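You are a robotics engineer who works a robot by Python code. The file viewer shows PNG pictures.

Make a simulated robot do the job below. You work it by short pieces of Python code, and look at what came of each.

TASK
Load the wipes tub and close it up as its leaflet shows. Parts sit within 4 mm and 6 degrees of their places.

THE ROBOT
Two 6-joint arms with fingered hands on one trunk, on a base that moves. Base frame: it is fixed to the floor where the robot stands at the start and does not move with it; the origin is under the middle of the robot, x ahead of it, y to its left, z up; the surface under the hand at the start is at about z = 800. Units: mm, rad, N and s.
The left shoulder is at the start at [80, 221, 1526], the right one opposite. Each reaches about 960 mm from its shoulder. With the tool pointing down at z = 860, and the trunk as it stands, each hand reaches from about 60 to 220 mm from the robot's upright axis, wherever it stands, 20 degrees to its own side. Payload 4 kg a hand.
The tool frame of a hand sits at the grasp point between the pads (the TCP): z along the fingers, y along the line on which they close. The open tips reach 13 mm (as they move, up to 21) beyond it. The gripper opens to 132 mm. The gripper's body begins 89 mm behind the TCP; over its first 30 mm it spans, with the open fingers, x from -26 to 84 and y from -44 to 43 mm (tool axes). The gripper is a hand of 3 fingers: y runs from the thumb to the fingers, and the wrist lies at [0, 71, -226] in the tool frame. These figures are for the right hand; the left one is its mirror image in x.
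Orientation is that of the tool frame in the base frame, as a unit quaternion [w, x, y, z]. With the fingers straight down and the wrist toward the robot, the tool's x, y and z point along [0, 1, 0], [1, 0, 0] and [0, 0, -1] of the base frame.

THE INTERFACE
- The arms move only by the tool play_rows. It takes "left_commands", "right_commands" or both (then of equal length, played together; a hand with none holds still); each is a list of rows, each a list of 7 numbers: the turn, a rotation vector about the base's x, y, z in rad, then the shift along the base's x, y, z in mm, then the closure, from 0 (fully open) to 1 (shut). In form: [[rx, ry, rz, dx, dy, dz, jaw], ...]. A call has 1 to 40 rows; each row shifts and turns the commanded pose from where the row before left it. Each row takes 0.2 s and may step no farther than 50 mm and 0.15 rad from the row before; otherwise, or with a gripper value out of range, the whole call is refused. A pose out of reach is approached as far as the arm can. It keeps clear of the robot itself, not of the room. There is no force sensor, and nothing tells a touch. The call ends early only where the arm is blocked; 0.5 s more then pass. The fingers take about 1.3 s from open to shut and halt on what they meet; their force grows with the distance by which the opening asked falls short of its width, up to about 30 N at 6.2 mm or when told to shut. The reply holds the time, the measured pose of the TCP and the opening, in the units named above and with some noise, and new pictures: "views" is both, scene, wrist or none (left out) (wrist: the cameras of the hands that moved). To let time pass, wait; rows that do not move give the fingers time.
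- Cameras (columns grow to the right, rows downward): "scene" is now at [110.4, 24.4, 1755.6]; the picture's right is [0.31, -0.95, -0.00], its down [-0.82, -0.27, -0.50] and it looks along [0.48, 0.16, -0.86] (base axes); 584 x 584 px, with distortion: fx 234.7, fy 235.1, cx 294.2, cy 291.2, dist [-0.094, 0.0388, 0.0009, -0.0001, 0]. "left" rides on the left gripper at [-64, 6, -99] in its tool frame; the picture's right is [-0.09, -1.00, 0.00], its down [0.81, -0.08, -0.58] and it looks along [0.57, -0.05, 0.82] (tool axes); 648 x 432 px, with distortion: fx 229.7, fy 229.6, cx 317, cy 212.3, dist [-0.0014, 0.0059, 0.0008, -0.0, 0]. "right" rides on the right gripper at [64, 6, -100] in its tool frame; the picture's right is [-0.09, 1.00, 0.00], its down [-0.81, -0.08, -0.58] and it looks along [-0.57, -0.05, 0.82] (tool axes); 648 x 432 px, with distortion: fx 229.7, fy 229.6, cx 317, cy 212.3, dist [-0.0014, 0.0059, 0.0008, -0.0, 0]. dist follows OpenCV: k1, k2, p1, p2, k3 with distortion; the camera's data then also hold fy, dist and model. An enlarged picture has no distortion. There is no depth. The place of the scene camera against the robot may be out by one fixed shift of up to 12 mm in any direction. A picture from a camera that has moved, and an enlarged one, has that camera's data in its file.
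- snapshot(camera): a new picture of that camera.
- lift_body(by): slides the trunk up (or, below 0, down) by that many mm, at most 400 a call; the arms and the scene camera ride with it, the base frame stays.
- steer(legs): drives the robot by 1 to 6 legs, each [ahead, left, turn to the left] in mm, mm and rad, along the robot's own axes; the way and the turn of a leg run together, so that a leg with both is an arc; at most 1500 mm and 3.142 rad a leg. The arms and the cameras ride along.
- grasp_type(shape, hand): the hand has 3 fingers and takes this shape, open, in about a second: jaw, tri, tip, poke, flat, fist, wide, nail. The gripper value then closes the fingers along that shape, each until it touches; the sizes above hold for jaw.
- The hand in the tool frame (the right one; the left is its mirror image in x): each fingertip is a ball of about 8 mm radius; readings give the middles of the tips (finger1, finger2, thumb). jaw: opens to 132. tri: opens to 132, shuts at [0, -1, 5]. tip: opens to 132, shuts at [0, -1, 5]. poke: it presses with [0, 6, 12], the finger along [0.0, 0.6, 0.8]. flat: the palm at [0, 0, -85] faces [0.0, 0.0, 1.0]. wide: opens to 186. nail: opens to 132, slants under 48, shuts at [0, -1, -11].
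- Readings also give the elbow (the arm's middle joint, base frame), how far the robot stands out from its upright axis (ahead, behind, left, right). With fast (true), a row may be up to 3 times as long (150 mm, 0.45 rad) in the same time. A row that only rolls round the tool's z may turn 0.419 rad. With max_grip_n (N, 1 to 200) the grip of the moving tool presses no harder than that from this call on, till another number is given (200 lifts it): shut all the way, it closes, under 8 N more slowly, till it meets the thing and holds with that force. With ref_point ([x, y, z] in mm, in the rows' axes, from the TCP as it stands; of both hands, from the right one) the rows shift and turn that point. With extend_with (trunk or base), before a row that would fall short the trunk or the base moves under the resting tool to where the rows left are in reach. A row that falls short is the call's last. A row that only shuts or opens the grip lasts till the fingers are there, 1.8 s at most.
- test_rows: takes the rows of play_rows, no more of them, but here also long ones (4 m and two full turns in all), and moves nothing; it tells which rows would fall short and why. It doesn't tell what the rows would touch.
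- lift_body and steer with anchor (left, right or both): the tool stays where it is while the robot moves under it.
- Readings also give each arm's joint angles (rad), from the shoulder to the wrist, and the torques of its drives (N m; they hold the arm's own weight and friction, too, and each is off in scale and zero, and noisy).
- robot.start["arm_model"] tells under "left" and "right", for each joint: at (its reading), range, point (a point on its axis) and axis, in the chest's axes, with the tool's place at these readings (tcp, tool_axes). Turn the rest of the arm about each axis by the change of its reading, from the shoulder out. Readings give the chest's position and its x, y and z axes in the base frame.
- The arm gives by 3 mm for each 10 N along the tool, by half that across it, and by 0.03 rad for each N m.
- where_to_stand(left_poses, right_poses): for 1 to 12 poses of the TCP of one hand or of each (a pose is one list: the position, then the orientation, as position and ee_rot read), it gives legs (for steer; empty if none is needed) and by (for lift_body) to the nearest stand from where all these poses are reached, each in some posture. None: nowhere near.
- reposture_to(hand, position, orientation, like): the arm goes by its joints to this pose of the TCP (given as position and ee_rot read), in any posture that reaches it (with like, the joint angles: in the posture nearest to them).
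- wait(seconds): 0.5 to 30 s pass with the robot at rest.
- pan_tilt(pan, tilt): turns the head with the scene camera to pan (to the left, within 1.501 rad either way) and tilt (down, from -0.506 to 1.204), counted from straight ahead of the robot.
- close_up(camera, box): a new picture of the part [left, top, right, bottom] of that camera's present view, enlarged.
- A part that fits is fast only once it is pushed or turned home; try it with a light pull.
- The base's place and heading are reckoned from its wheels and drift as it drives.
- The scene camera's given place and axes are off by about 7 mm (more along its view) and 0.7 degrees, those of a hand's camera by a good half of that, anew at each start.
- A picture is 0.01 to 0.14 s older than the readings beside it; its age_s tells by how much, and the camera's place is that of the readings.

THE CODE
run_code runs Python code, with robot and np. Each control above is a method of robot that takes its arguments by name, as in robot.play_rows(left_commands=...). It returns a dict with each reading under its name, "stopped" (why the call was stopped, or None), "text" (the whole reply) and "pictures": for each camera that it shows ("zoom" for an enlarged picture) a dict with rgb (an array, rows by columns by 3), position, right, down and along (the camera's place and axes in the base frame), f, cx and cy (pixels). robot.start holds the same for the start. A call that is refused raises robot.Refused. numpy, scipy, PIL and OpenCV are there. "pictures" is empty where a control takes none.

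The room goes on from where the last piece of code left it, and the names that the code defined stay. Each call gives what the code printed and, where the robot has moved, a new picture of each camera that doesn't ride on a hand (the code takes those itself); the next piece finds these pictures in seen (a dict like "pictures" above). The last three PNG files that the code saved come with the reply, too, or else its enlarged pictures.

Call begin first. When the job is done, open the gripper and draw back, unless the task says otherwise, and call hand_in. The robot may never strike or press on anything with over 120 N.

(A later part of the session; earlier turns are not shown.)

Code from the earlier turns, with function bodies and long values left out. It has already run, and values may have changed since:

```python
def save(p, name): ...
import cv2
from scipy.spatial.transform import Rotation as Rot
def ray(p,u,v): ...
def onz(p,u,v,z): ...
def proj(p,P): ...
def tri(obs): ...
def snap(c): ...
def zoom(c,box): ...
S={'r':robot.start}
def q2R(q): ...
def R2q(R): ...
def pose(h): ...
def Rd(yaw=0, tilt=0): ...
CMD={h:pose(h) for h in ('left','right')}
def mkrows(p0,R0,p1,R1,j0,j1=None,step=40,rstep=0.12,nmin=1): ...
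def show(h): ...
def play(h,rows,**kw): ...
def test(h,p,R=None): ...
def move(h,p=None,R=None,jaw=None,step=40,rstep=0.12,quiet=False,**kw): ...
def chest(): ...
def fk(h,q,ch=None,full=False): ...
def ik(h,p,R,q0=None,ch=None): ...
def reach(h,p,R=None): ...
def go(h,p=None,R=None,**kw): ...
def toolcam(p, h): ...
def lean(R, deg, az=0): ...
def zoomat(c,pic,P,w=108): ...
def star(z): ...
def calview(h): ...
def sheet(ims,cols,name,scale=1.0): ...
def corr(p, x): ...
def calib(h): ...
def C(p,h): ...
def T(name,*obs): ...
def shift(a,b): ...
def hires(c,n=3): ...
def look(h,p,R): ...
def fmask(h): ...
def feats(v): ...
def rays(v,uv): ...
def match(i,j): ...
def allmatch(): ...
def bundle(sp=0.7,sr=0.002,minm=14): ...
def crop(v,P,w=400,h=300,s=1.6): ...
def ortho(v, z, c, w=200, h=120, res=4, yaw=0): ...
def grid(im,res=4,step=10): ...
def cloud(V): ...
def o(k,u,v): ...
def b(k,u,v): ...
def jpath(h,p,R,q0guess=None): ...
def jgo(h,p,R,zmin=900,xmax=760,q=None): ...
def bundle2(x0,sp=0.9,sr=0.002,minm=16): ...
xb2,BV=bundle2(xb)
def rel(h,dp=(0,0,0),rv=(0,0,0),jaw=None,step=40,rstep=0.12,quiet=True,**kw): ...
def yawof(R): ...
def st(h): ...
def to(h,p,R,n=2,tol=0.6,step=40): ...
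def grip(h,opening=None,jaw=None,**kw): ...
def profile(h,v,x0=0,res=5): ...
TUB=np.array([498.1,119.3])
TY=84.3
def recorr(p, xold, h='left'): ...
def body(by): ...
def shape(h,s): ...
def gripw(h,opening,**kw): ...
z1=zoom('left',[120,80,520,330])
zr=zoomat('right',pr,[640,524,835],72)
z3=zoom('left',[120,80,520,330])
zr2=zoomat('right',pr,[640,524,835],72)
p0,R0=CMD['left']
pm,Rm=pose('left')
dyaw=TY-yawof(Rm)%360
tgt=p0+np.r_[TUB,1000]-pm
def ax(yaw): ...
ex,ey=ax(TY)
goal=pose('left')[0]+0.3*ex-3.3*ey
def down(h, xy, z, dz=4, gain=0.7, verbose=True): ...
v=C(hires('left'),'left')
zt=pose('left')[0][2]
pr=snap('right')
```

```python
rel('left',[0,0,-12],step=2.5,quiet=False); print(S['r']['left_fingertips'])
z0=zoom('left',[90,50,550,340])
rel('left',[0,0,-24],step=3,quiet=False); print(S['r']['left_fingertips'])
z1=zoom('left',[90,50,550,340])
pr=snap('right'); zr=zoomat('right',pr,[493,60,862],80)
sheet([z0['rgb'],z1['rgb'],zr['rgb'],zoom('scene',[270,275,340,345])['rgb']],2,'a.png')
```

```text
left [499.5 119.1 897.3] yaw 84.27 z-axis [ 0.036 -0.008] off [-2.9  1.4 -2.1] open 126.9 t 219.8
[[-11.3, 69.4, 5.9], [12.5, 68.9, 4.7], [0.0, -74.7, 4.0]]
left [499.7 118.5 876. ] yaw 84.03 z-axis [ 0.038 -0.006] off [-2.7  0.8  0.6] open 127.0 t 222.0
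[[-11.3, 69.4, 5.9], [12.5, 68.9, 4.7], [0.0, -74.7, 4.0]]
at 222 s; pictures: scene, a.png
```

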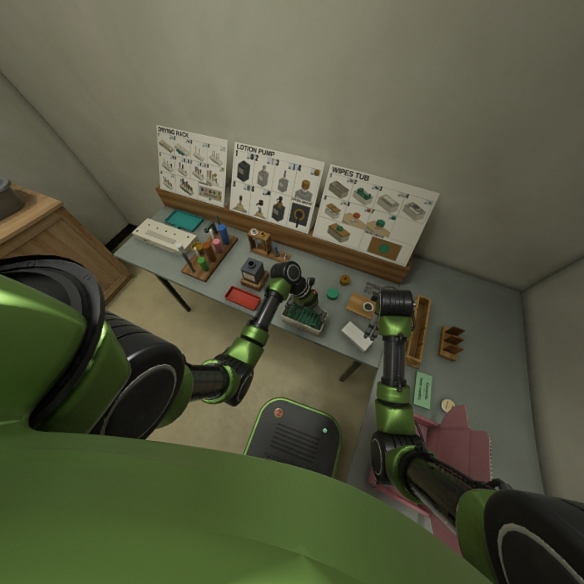

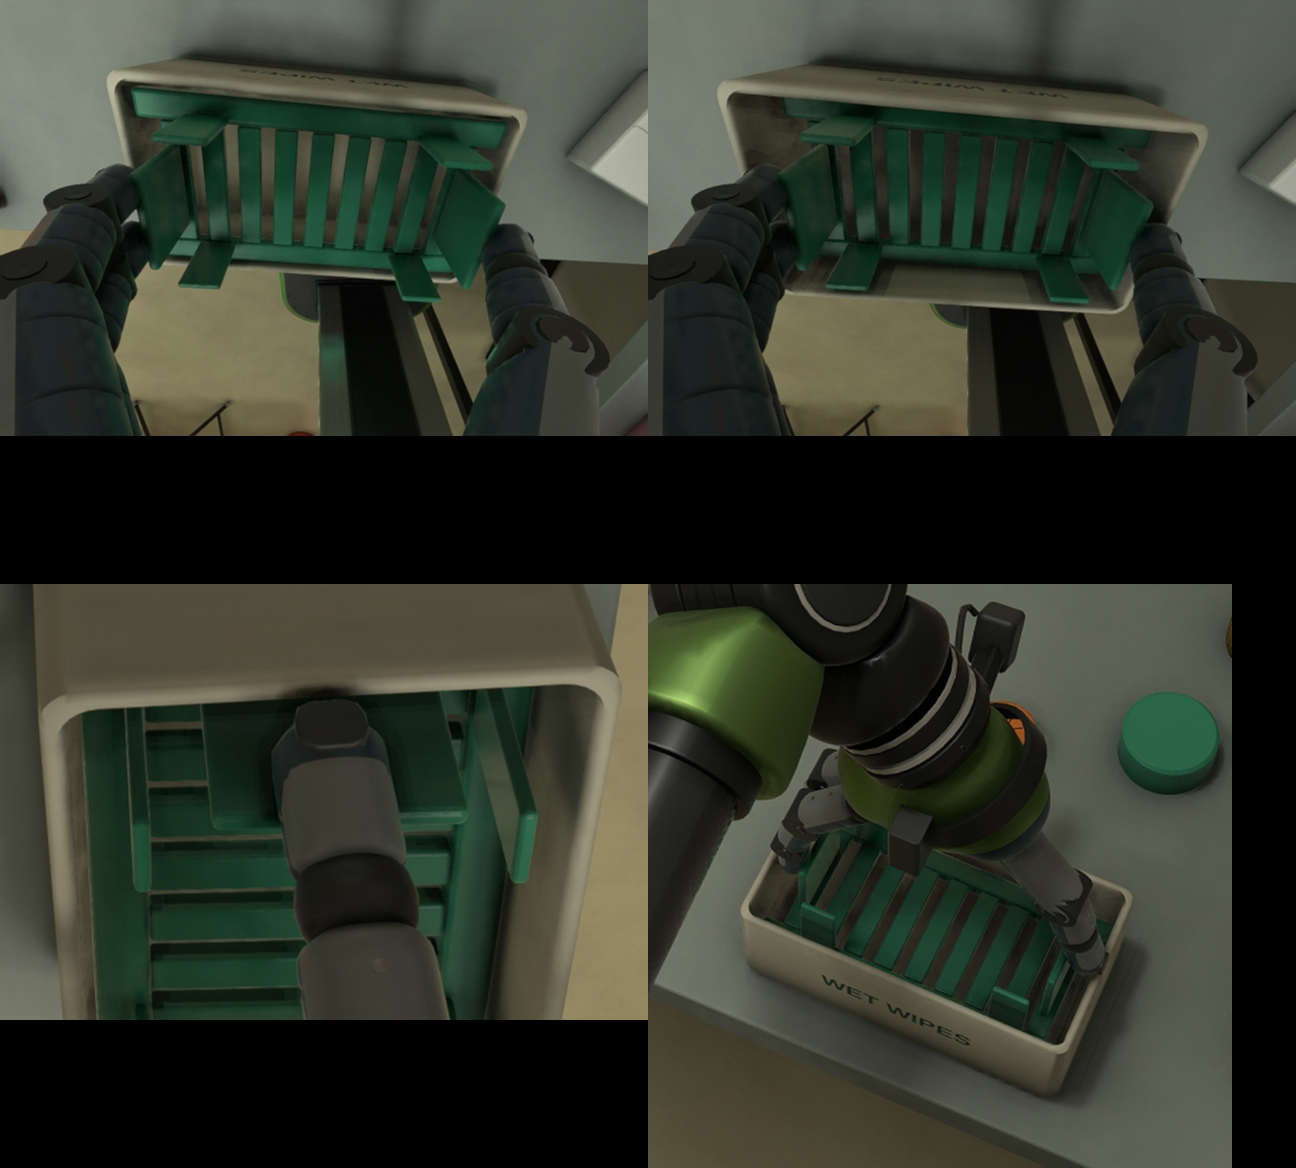

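```python
rel('left',[0,0,-2],step=1,quiet=False)
gripw('left',138)
rel('left',[0,0,55],step=10,quiet=False)
S['r']=robot.wait(seconds=0.5)
v=C(hires('left'),'left'); vL=v
save(dict(rgb=v['rgb'][100:1000,200:1700]),'a.png')
sheet([grid(ortho(v,849.5,TUB,200,120,4,TY)),grid(ortho(v,862,TUB,200,120,4,TY)),grid(ortho(v,808,TUB,200,120,4,TY))],2,'b.png')
```

```text
left [498.7 119.4 874. ] yaw 83.92 z-axis [ 0.038 -0.006] off [-3.7  1.7  0.6] open 127.0 t 222.8
jaw 0.256 open 133.4 [[-11.9, 72.8, 5.3], [11.2, 73.2, 5.5], [0.4, -79.9, 1.9]]
left [498.6 120.2 928.5] yaw 84.03 z-axis [ 0.036 -0.006] off [-3.8  2.5  0.1] open 139.8 t 226.1
at 227 s; pictures: scene, a.png, b.png
```

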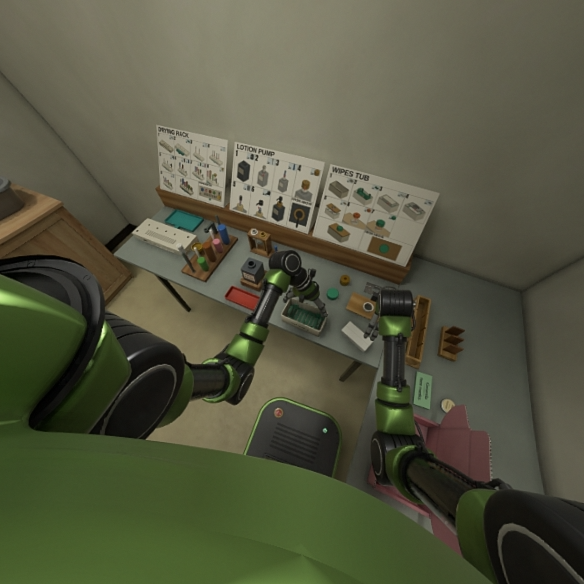

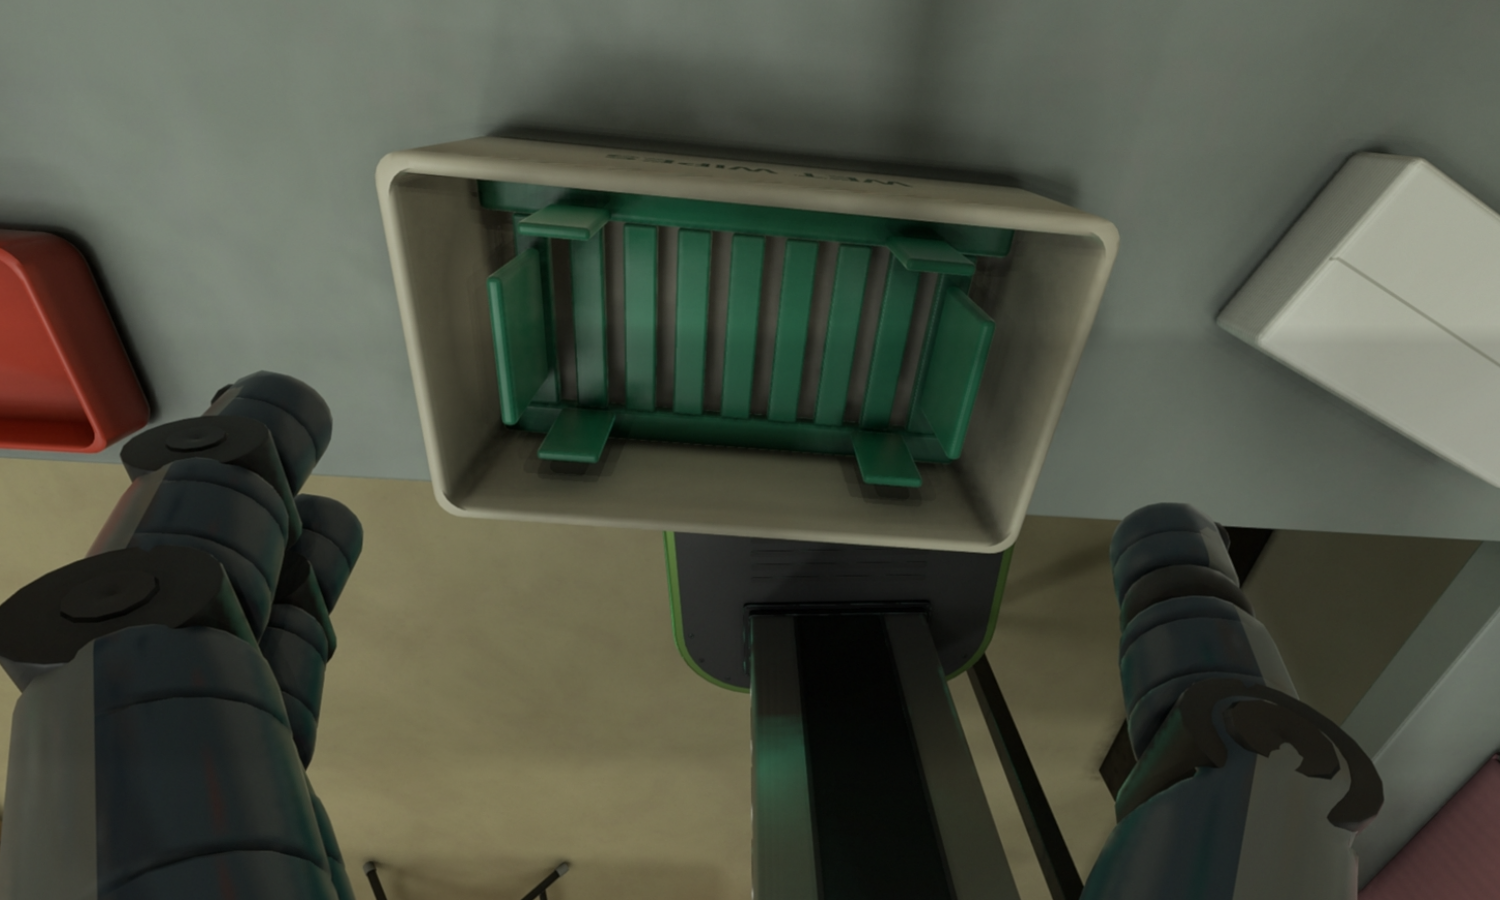

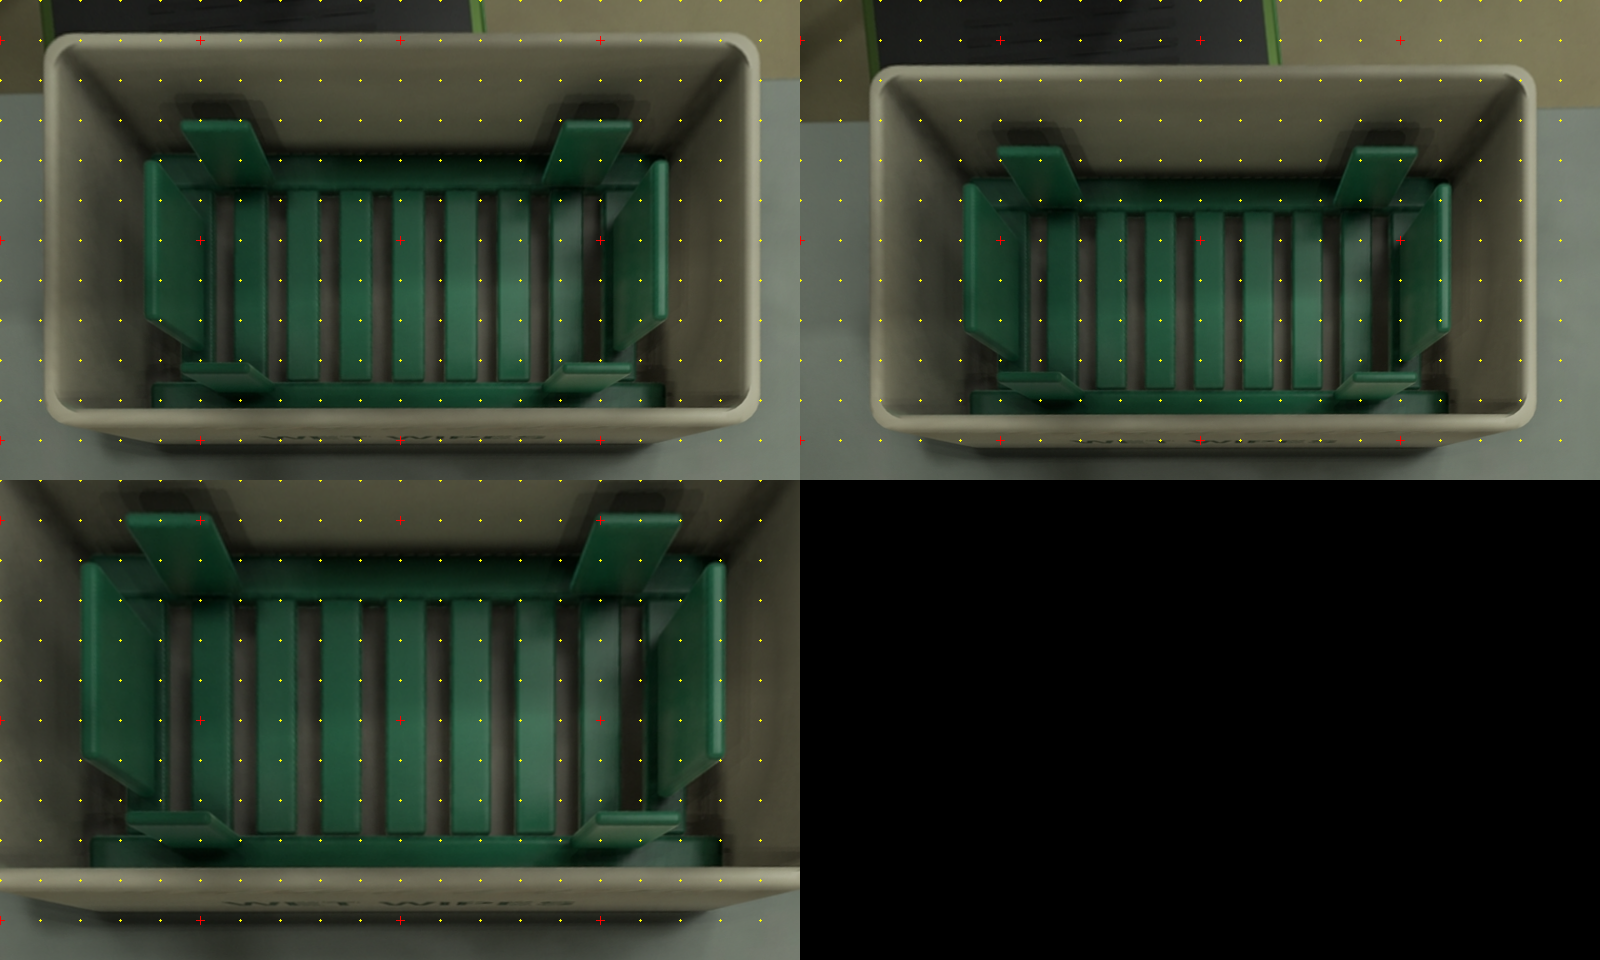

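```python
go('left',[520,260,1000],Rd(110))
shape('left','jaw')
go('right',[495,70,960],Rd(174.3))
S['r']=robot.wait(seconds=0.5)
v=C(hires('right'),'right'); vR=v
sheet([grid(ortho(v,849.5,TUB,200,120,4,TY)),grid(ortho(v,862,TUB,200,120,4,TY)),grid(ortho(v,810,TUB,200,120,4,TY))],2,'b.png')
```

```text
left pos [514.3 263.3 999.3] err [-5.7  3.3 -0.7] rerr [-0.5  0.1  0.1] open 139.8 t 228.1 stopped None
jaw 132.0 [[-11.8, 73.6, 5.5], [12.3, 74.1, 4.8], [-0.5, -74.6, 3.5]]
right pos [493.5  75.1 963.8] err [-1.5  5.1  3.8] rerr [-0.3 -0.1  0.3] open 131.8 t 230.7 stopped None
at 231 s; pictures: scene, b.png
```

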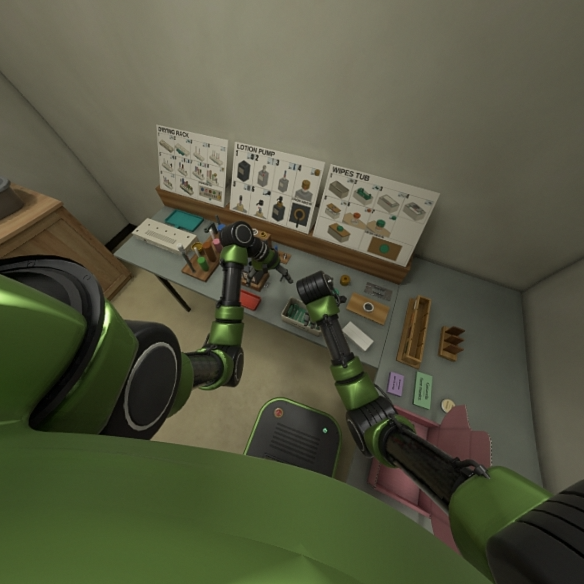

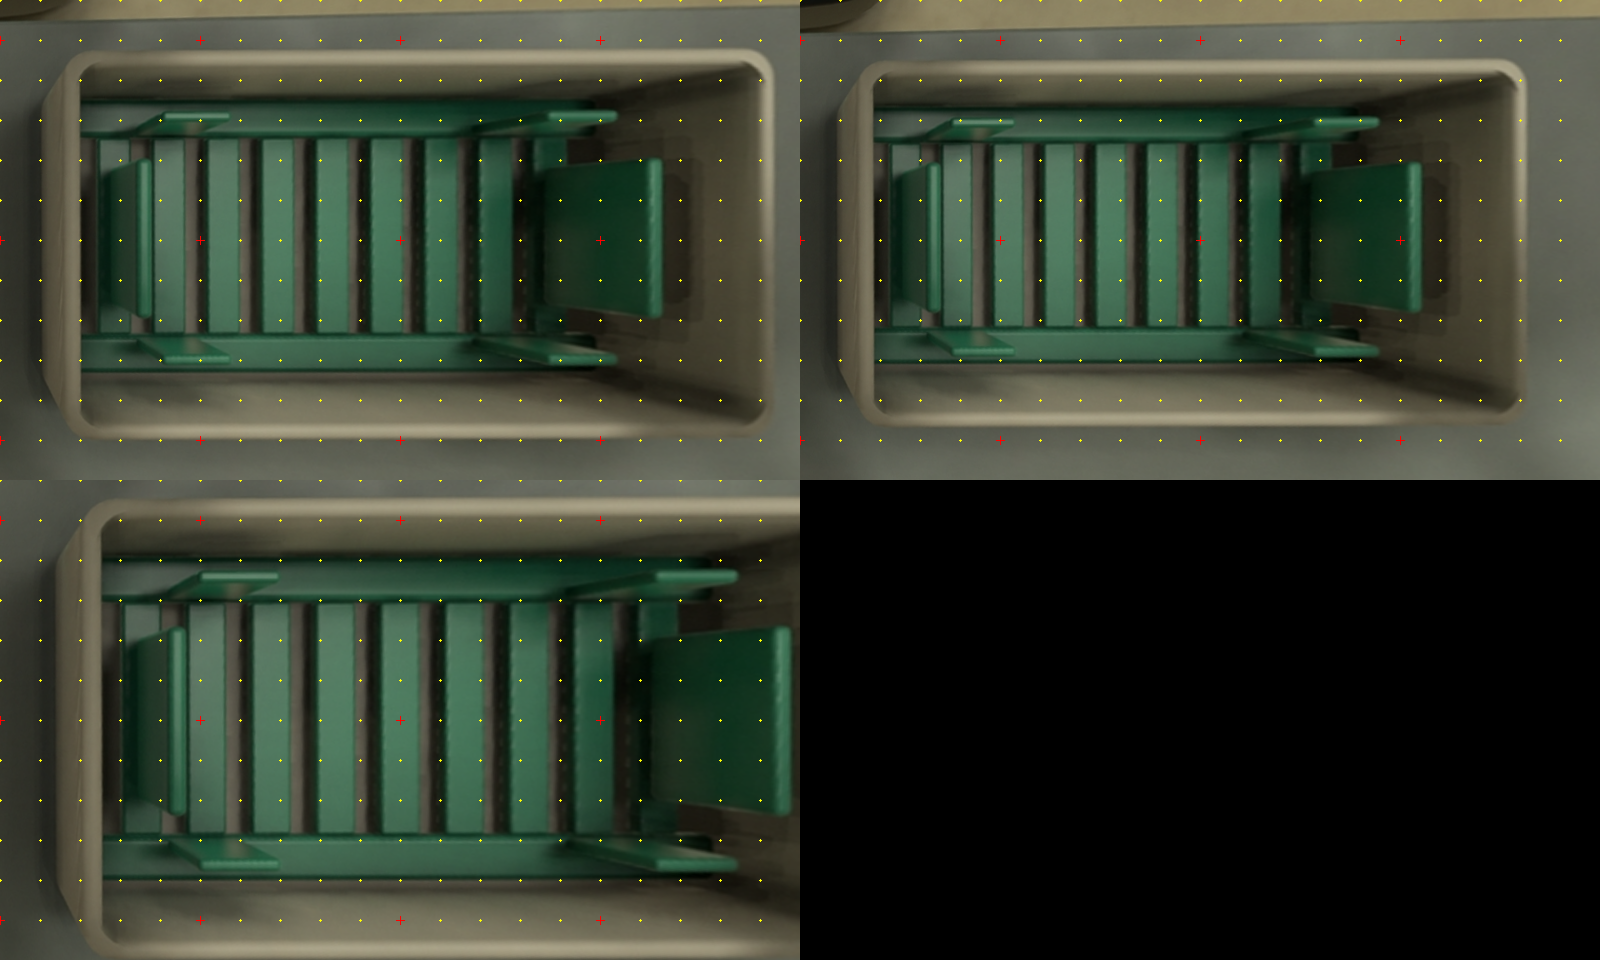

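```python
go('right',[500,-60,950],Rd(110))
WP=np.array([495.4,-101.7]); WY=63.7
to('right',[*WP,880],Rd(WY))
S['r']=robot.wait(seconds=0.5)
v=C(hires('right'),'right'); vW=v
sheet([grid(ortho(u,828,WP,150,80,5,WY),5) for u in (v,BV[9],BV[11],BV[16])],2,'a.png')
```

```text
right pos [496.  -58.9 952.5] err [-4.   1.1  2.5] rerr [ 0.2 -0.1 -0.2] open 131.8 t 233.7 stopped None
right hand would fall short: row 3, 4, 5, 6, 7 (row 3: joint 5 at its end (1 is at the shoulder); short by 4.0 mm and 0.07 rad; the last pose is in reach with the trunk moved by 50.0 mm; with extend_with the robot looks for a place from which the rows are in reach)
right fingertips at the last pose, as now bent (base frame): [[518.0, -29.0, 874.0], [539.0, -39.0, 874.0], [463.0, -168.0, 875.0]]
Traceback (most recent call last):
  File "code63", line 4, in <module>
    to('right',[*WP,880],Rd(WY))
    ~~^^^^^^^^^^^^^^^^^^^^^^^^^^
  File "code41", line 17, in to
    if i==0 and not reach(h,CMD[h][0]+dp,Rot.from_rotvec(rv)*CMD[h][1]): raise RuntimeError('reach')
                                                                         ^^^^^^^^^^^^^^^^^^^^^^^^^^^
RuntimeError: reach
at 234 s; pictures: scene
```

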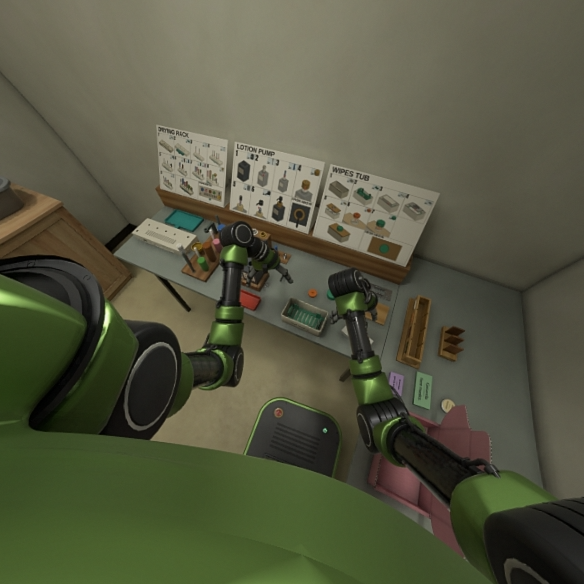

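```python
go('right',[540,-340,1020],Rd(150))
go('left',[500,-60,960],Rd(80))
to('left',[*WP,880],Rd(WY))
S['r']=robot.wait(seconds=0.5)
v=C(hires('left'),'left'); vW=v
sheet([grid(ortho(u,828,WP,150,80,5,WY),5) for u in (v,BV[9],BV[11],BV[16])],2,'a.png')
```

```text
right pos [ 537.5 -340.5 1021.2] err [-2.5 -0.5  1.2] rerr [ 0.2 -0.   0. ] open 131.8 t 236.0 stopped None
left pos [498.5 -58.9 959.9] err [-1.5  1.1 -0.1] rerr [0.  0.2 0.1] open 131.9 t 238.6 stopped None
left [ 496.9 -103.3  880.1] yaw 63.65 z-axis [-0.001 -0.004] off [-2.5  0.4  1.6] open 131.9 t 241.4
at 242 s; pictures: scene, a.png
```

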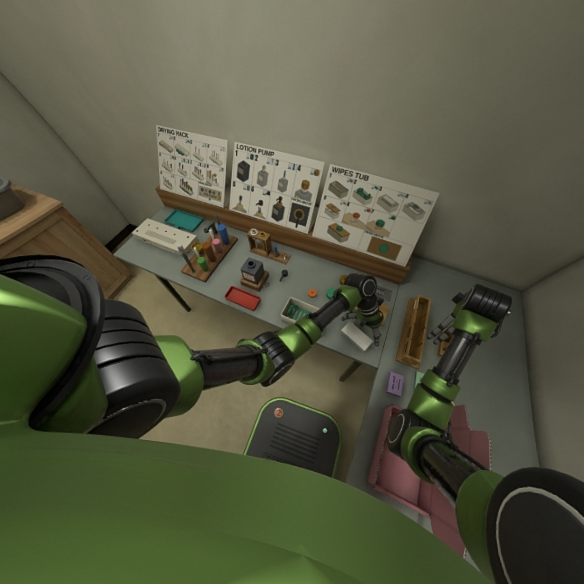

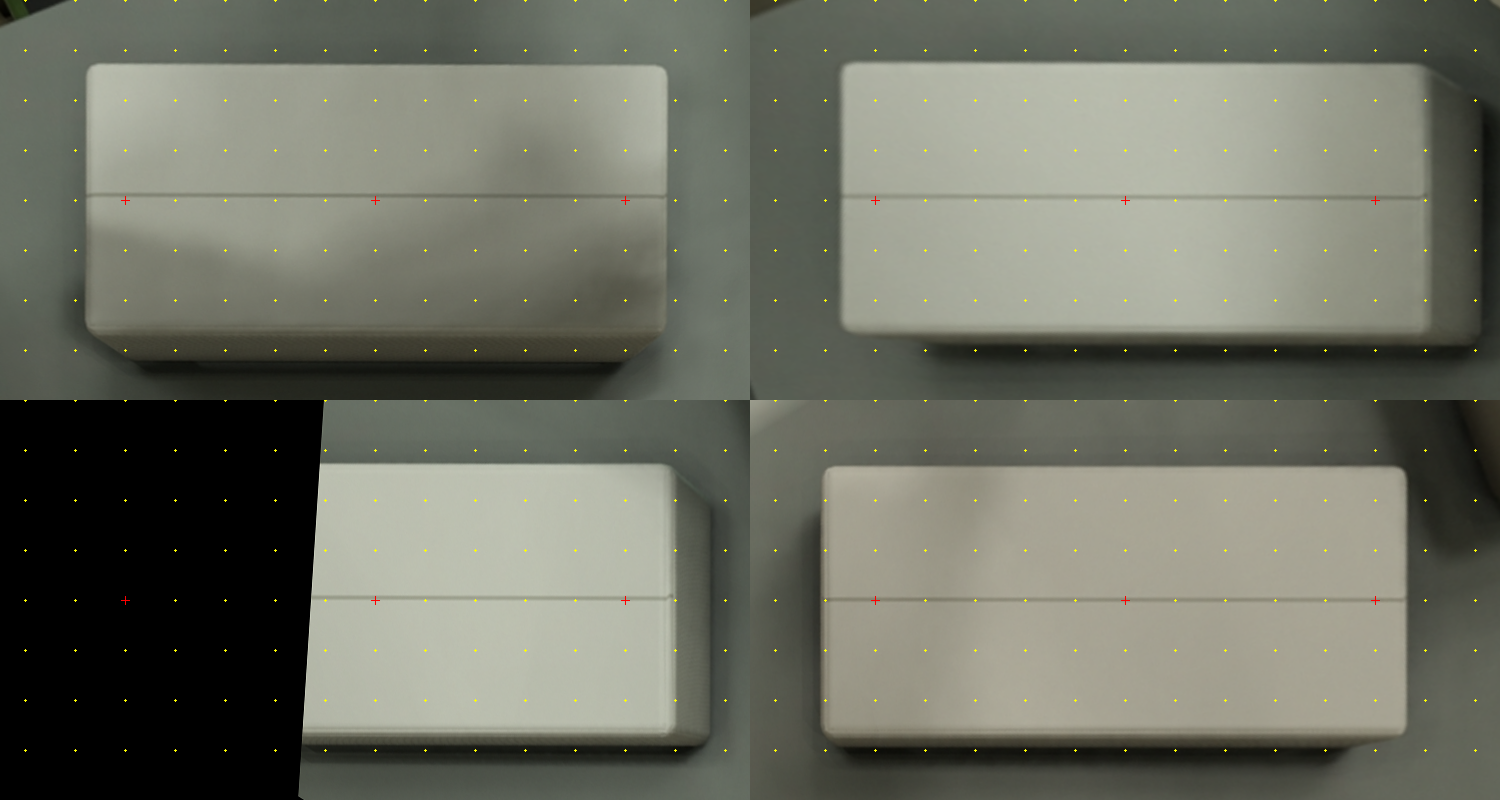

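```python
wx,wy=ax(WY); g=np.r_[WP,0]+0.3*wx+1.8*wy+0.5*wx
rel('left',[0,0,-25],step=8,quiet=False)
down('left',g,825,dz=10)
pm,_=pose('left'); print(g,pm)
z0=zoom('left',[120,80,520,330])
grip('left',jaw=1.0,max_grip_n=14); st('left')
z1=zoom('left',[120,80,520,330])
pr=snap('right'); zr=zoomat('right',pr,[480,-130,825],80)
sheet([z0['rgb'],z1['rgb'],zr['rgb'],zoom('scene',[330,310,385,365])['rgb']],2,'a.png')
```

```text
left [ 495.3 -103.7  856.2] yaw 63.65 z-axis [ 0.001 -0.004] off [-4.1  0.   2.7] open 131.9 t 243.1
left [ 495.5 -100.5  843.8] yaw 63.65 z-axis [-0.002 -0.002] off [-3.1  0.7  0.3] open 131.9 t 244.2
left [ 494.4 -100.2  834.3] yaw 63.76 z-axis [ 0.001 -0.004] off [-3.2  0.8  0.8] open 131.9 t 245.1
left [ 494.8 -100.   825.6] yaw 63.76 z-axis [ 0.001 -0.004] off [-2.7  1.   1.4] open 131.9 t 246.0
left [493.5 -99.7 823.9] yaw 63.76 z-axis [ 0.001 -0.004] off [-3.5  1.4  0.3] open 131.9 t 246.5
[ 494.141 -100.185    0.   ] [493.5 -99.7 823.9]
jaw 1.000 open 119.2 [[-12.8, 64.3, 6.2], [12.3, 64.5, 4.6], [-0.1, -68.0, 5.3]]
left [ 493.2 -100.2  823.8] yaw 63.76 z-axis [ 0.001 -0.006] off [-3.8  0.9  0.2] open 119.2 t 248.0
at 248 s; pictures: scene, a.png
```

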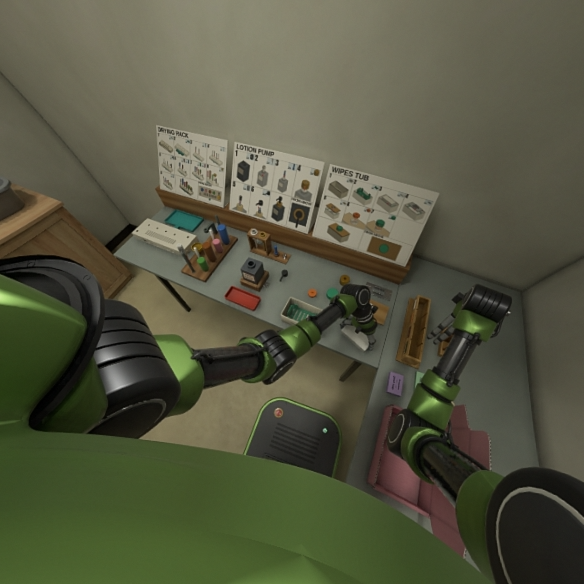

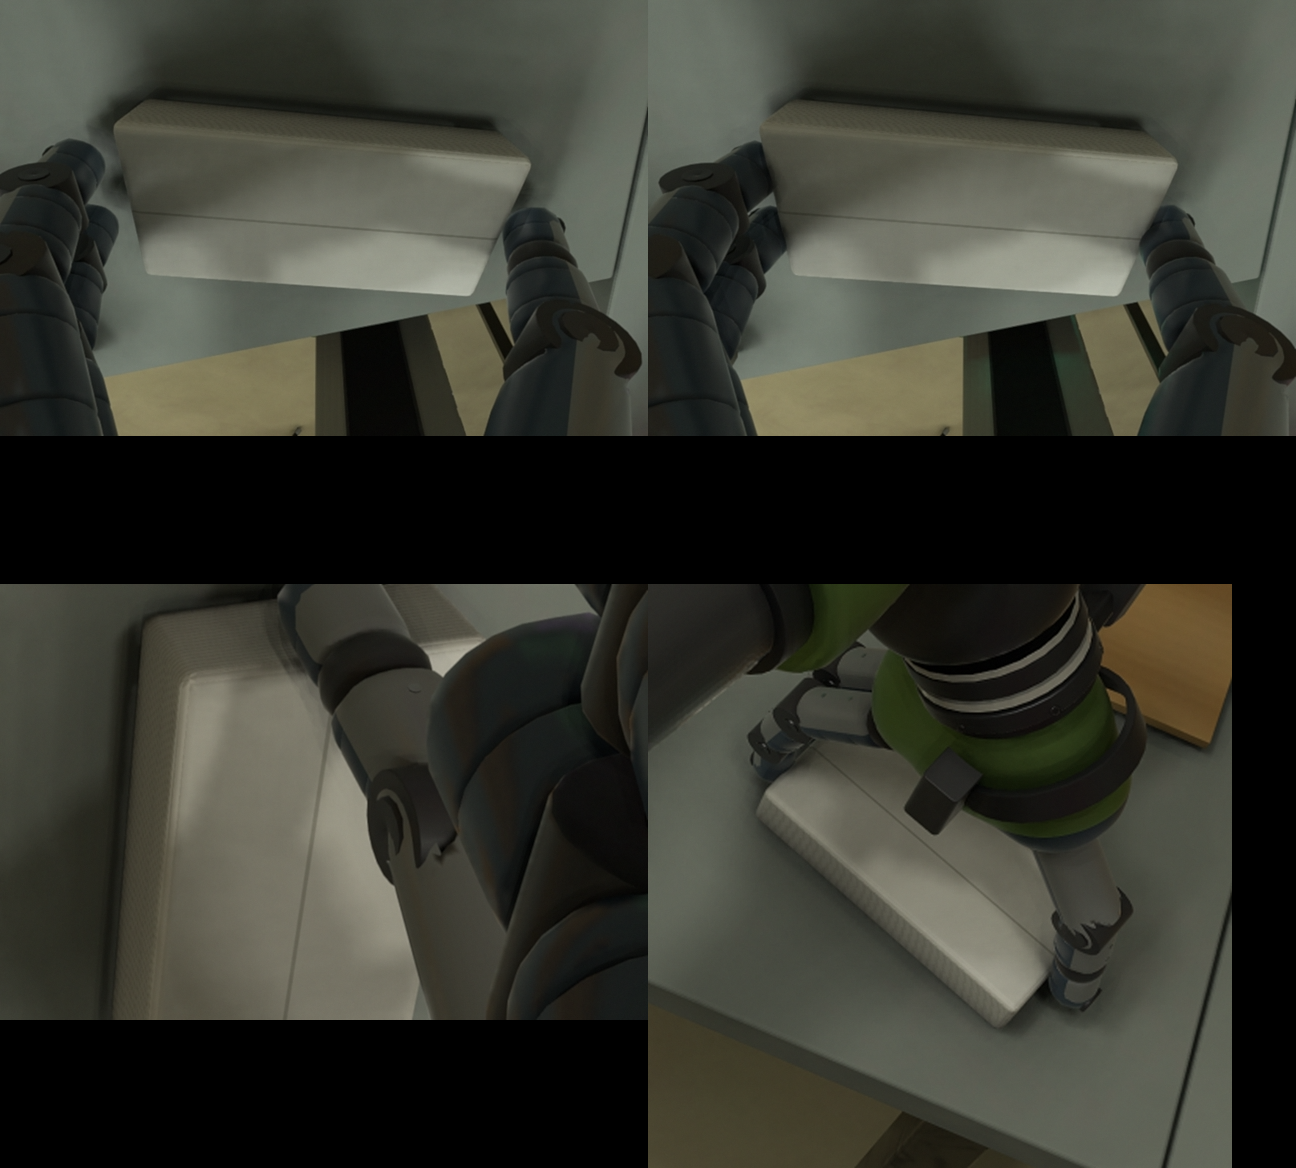

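```python
z1c=C(z1,'left'); z0c=C(z0,'left')
for zt in (824,826,828):
    a=onz(z0c,135,213,zt);b=onz(z0c,494,239,zt)
    im=ortho(vW,zt,WP,150,80,5,WY); 
    f=(vW['position'][2]-zt)/(vW['position'][2]-828)
    print(zt,np.linalg.norm(a-b),116.3*f,((a+b)/2-np.r_[WP,zt])@wy,0.9+(f-1)*(-(vW['position']-np.r_[WP,0])@wy))
```

```text
824 117.85397652968024 119.37305124683236 3.709778706318624 2.70709248053147
826 115.51047010909596 117.83652562341616 2.3435130325281897 1.8035462402657276
828 113.16696368851167 116.3 0.977247358737761 0.9
at 248 s; pictures: none, as the robot has not moved
```

```python
rel('left',[0,0,12],step=3,quiet=False)
S['r']=robot.wait(seconds=2)
z2=zoom('left',[120,80,520,330]); print(S['r']['left_fingertips'])
def pts(z): 
    g=cv2.cvtColor(z['rgb'],cv2.COLOR_RGB2GRAY).astype(np.float32); return g
sheet([z1['rgb'],z2['rgb']],2,'a.png')
```

```text
left [ 493.3 -100.2  837.8] yaw 63.76 z-axis [ 0.001 -0.004] off [-3.7  0.9  2.2] open 118.6 t 249.2
[[-11.9, 62.6, 6.8], [11.8, 62.8, 5.2], [0.2, -70.5, 4.9]]
at 251 s; pictures: scene, a.png
```

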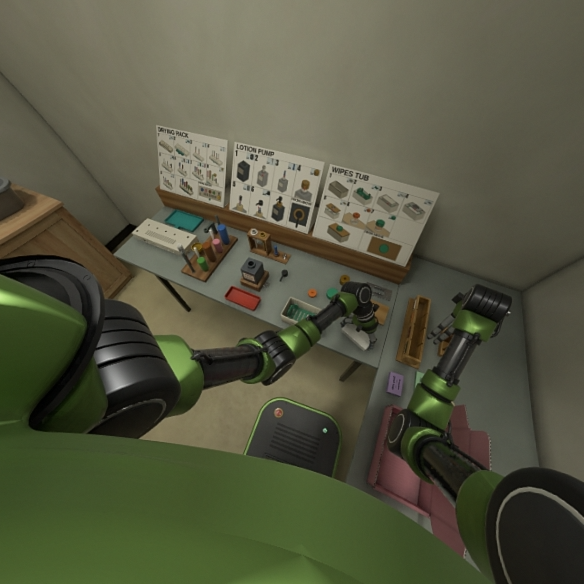

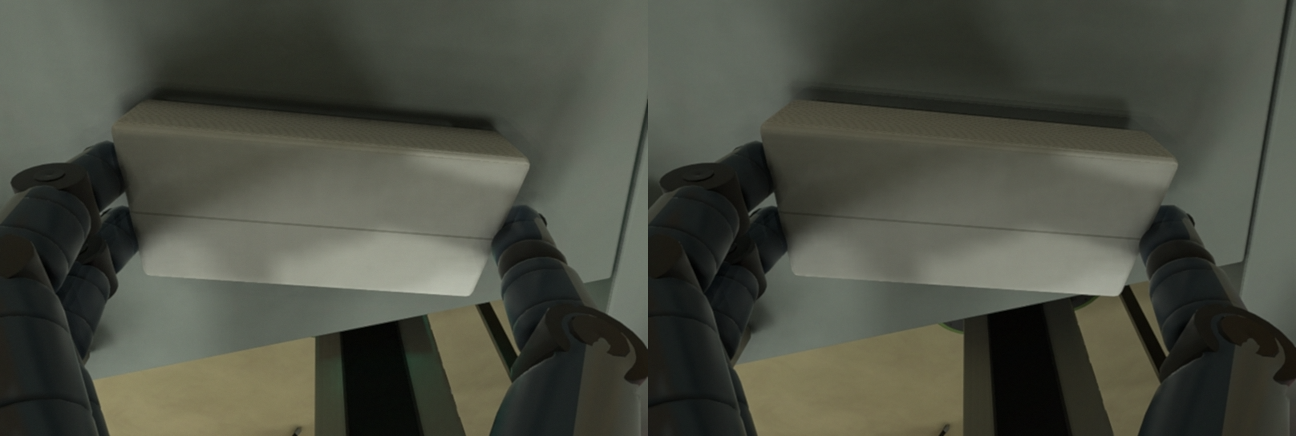

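```python
rel('left',[0,0,85],step=12,quiet=False)
def carry(h,p,yaw,step=20):
    p0,R0=CMD[h]; pm,Rm=pose(h); dy=(yaw-yawof(Rm)+180)%360-180
    go(h,p0+np.array(p,float)-pm,Rot.from_euler('z',dy,degrees=True)*R0,step=step,rstep=0.08,quiet=True); st(h)
carry('left',[499,120.5,922],TY)
go('right',[478,-95,965],Rd(174.3))
down('left',[499,120.5],893,dz=12)
S['r']=robot.wait(seconds=0.5)
v=C(hires('left'),'left'); zt=pose('left')[0][2]; u=C(hires('right'),'right')
sheet([grid(ortho(w,z,TUB,200,120,4,TY)) for w in (v,u) for z in (zt+1,862)],2,'b.png')
save(dict(rgb=v['rgb'][100:1000,200:1700]),'a.png')
```

```text
left [492.2 -99.5 922.7] yaw 63.76 z-axis [ 0.001 -0.004] off [-4.8  1.6  2.1] open 117.8 t 253.6
left [500.5 120.3 919.5] yaw 83.93 z-axis [-0.002 -0.002] off [-3.3  1.4 -0.4] open 117.8 t 256.5
right pos [473.6 -95.5 967.7] err [-4.4 -0.5  2.7] rerr [ 0.1 -0.1 -0.2] open 131.8 t 258.6 stopped None
left [499.  119.  906.3] yaw 83.93 z-axis [-0.002 -0.002] off [-3.7  0.1 -1.6] open 118.1 t 260.5
left [497.9 119.2 896.4] yaw 83.93 z-axis [-0.002 -0.002] off [-4.8 -0.8  0.5] open 118.1 t 261.4
left [500.1 122.1 892.4] yaw 83.93 z-axis [-0.002 -0.002] off [-3.4  1.2 -0.1] open 118.1 t 262.0
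at 263 s; pictures: scene, b.png, a.png
```

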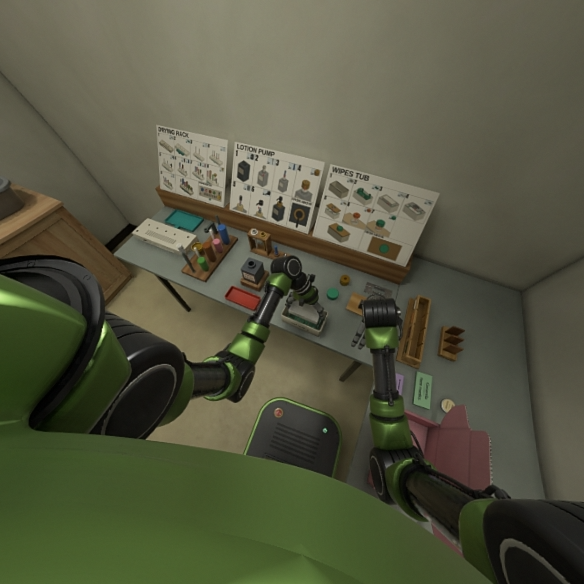

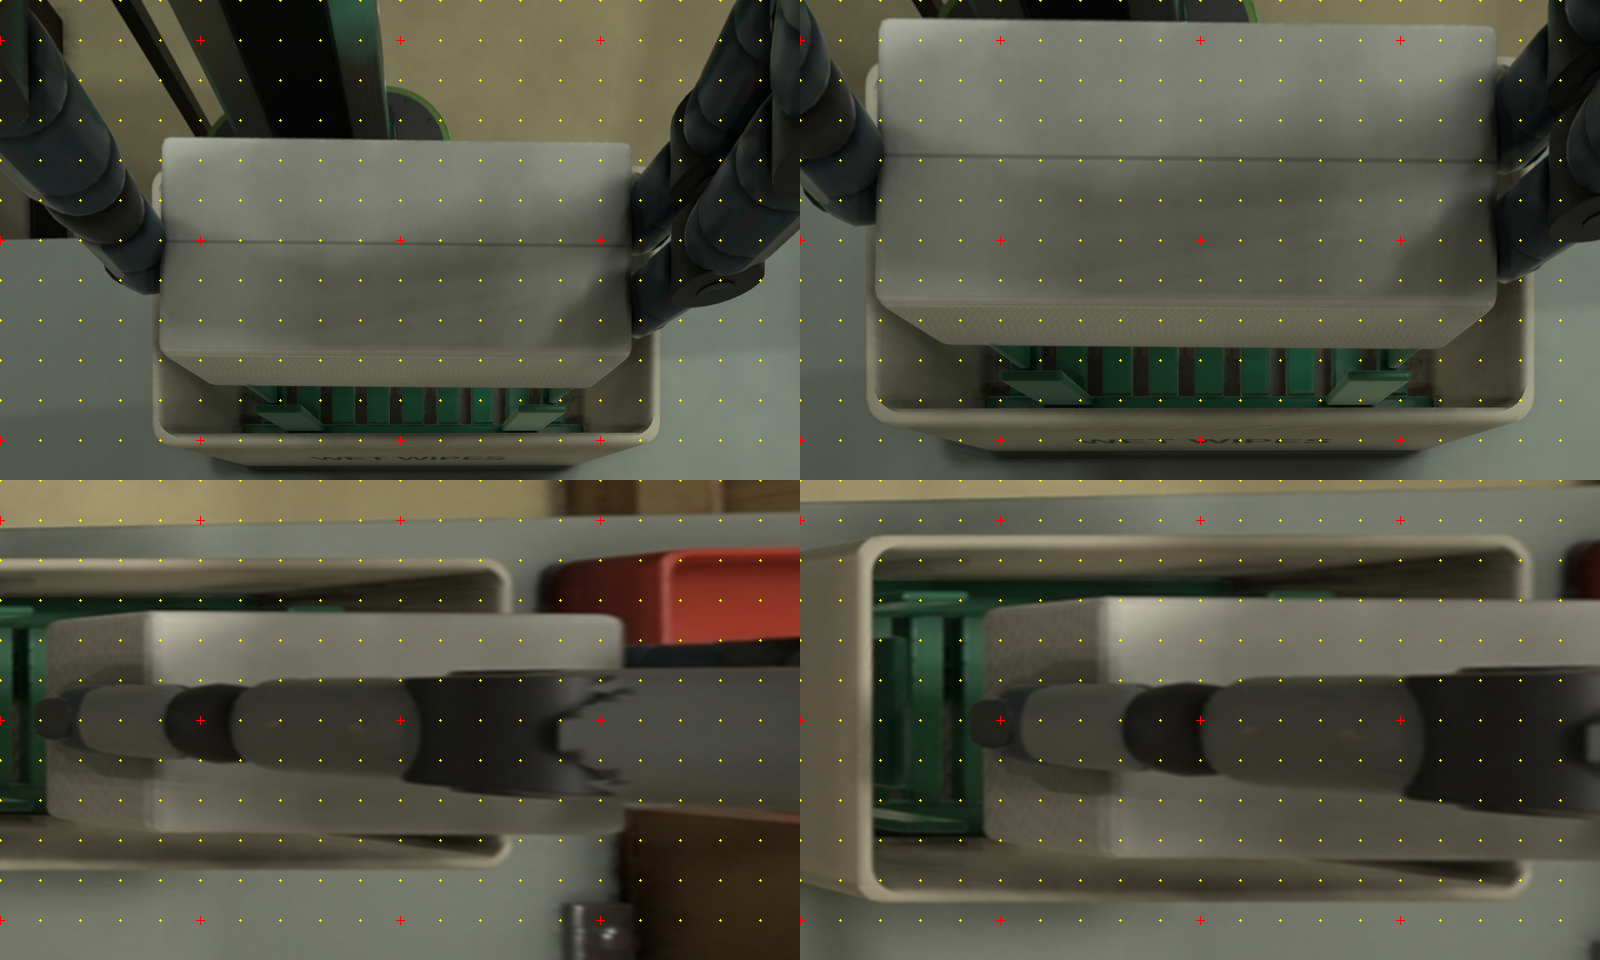

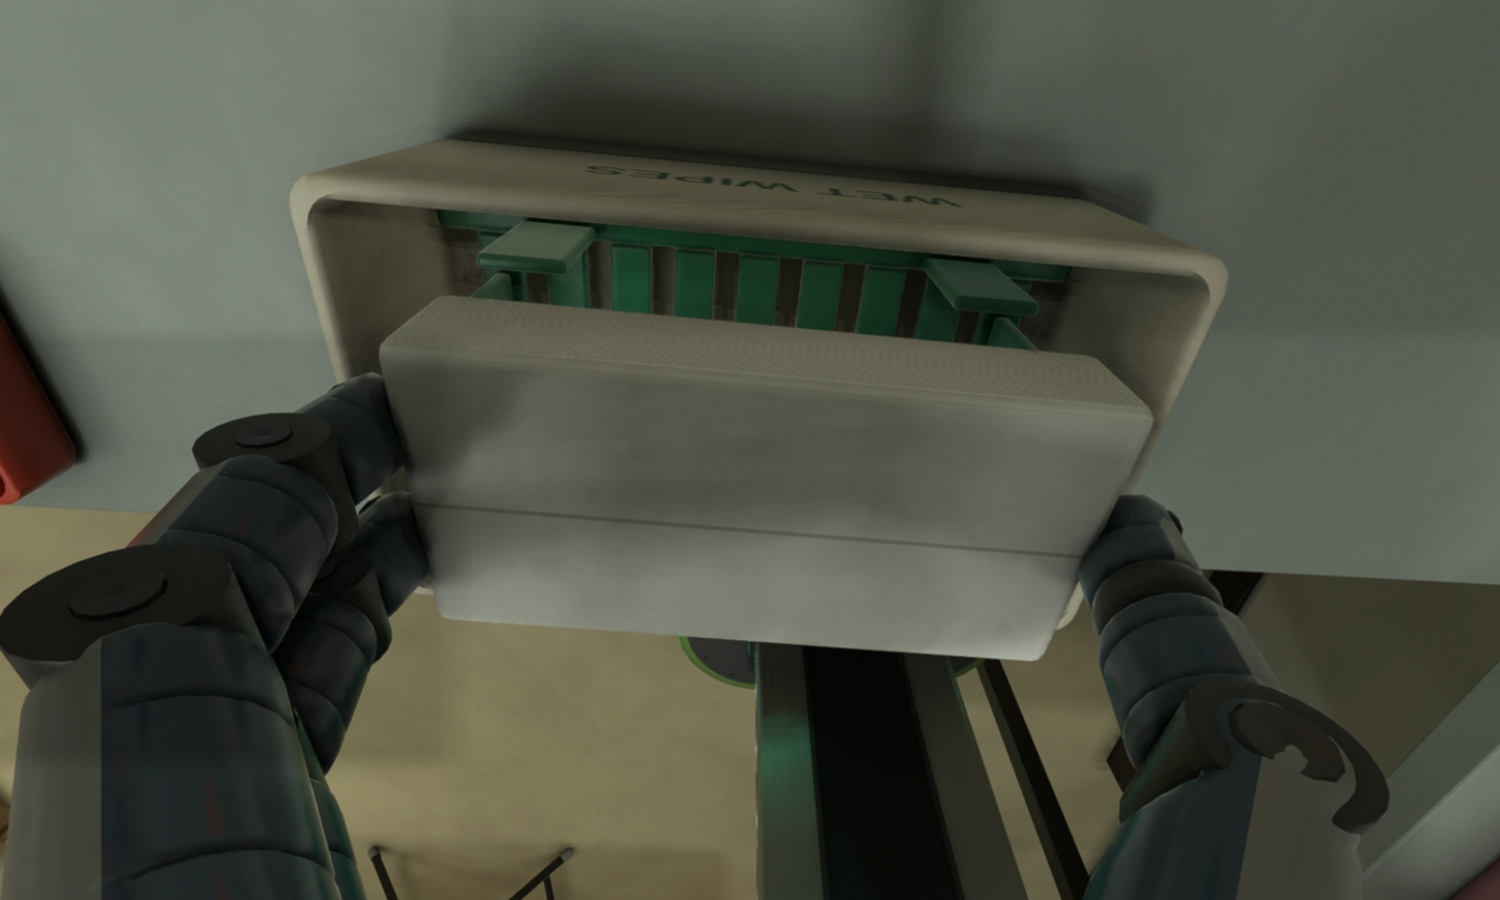

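```python
goal=pose('left')[0]+1.6*ex+1.5*ey
rel('left',1.6*ex+1.5*ey+[0,0,-6],rv=[0,0,np.radians(0.6)],step=3,quiet=False)
down('left',goal,878,dz=5,gain=0.5); print(goal)
S['r']=robot.wait(seconds=0.5)
def both(zs,c=None,yaw=None,w=200,hh=120,res=4,name='b.png',hands=('left','right')):
    c=TUB if c is None else c; yaw=TY if yaw is None else yaw
    V={}
    for h in hands:
        p=snap(h); ex_,ey_=ax(yaw); P=np.array([np.r_[c[:2],z]+a*w/2*ex_+b*hh/2*ey_ for a in (-1,1) for b in (-1,1) for z in zs])
        uv=proj(p,P); l,t=np.clip(uv.min(0),0,[640,425]); r_,b_=np.clip(uv.max(0),8,[648,432])
        V[h]=C(hires(h),h) if max((r_-l)/648,(b_-t)/432)>0.4 else C(zoom(h,[l,t,r_,b_]),h)
    sheet([grid(ortho(V[h],z,c,w,hh,res,yaw),res) for h in hands for z in zs],len(zs),name); return V
V=both([pose('left')[0][2]+1,849.5,862],w=180,hh=110,res=3.5)
```

```text
left [498.9 121.8 886.8] yaw 84.61 z-axis [-0.    -0.002] off [-3.3 -0.8  0.3] open 118.1 t 263.4
left [498.4 123.  882.3] yaw 84.50 z-axis [-0.    -0.002] off [-3.6 -0.7  0.8] open 118.1 t 264.6
left [499.1 124.4 877.2] yaw 84.50 z-axis [ 0.002 -0.002] off [-3.   0.3  0. ] open 118.1 t 265.4
[498.566 123.841 892.1  ]
at 266 s; pictures: scene, b.png
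```

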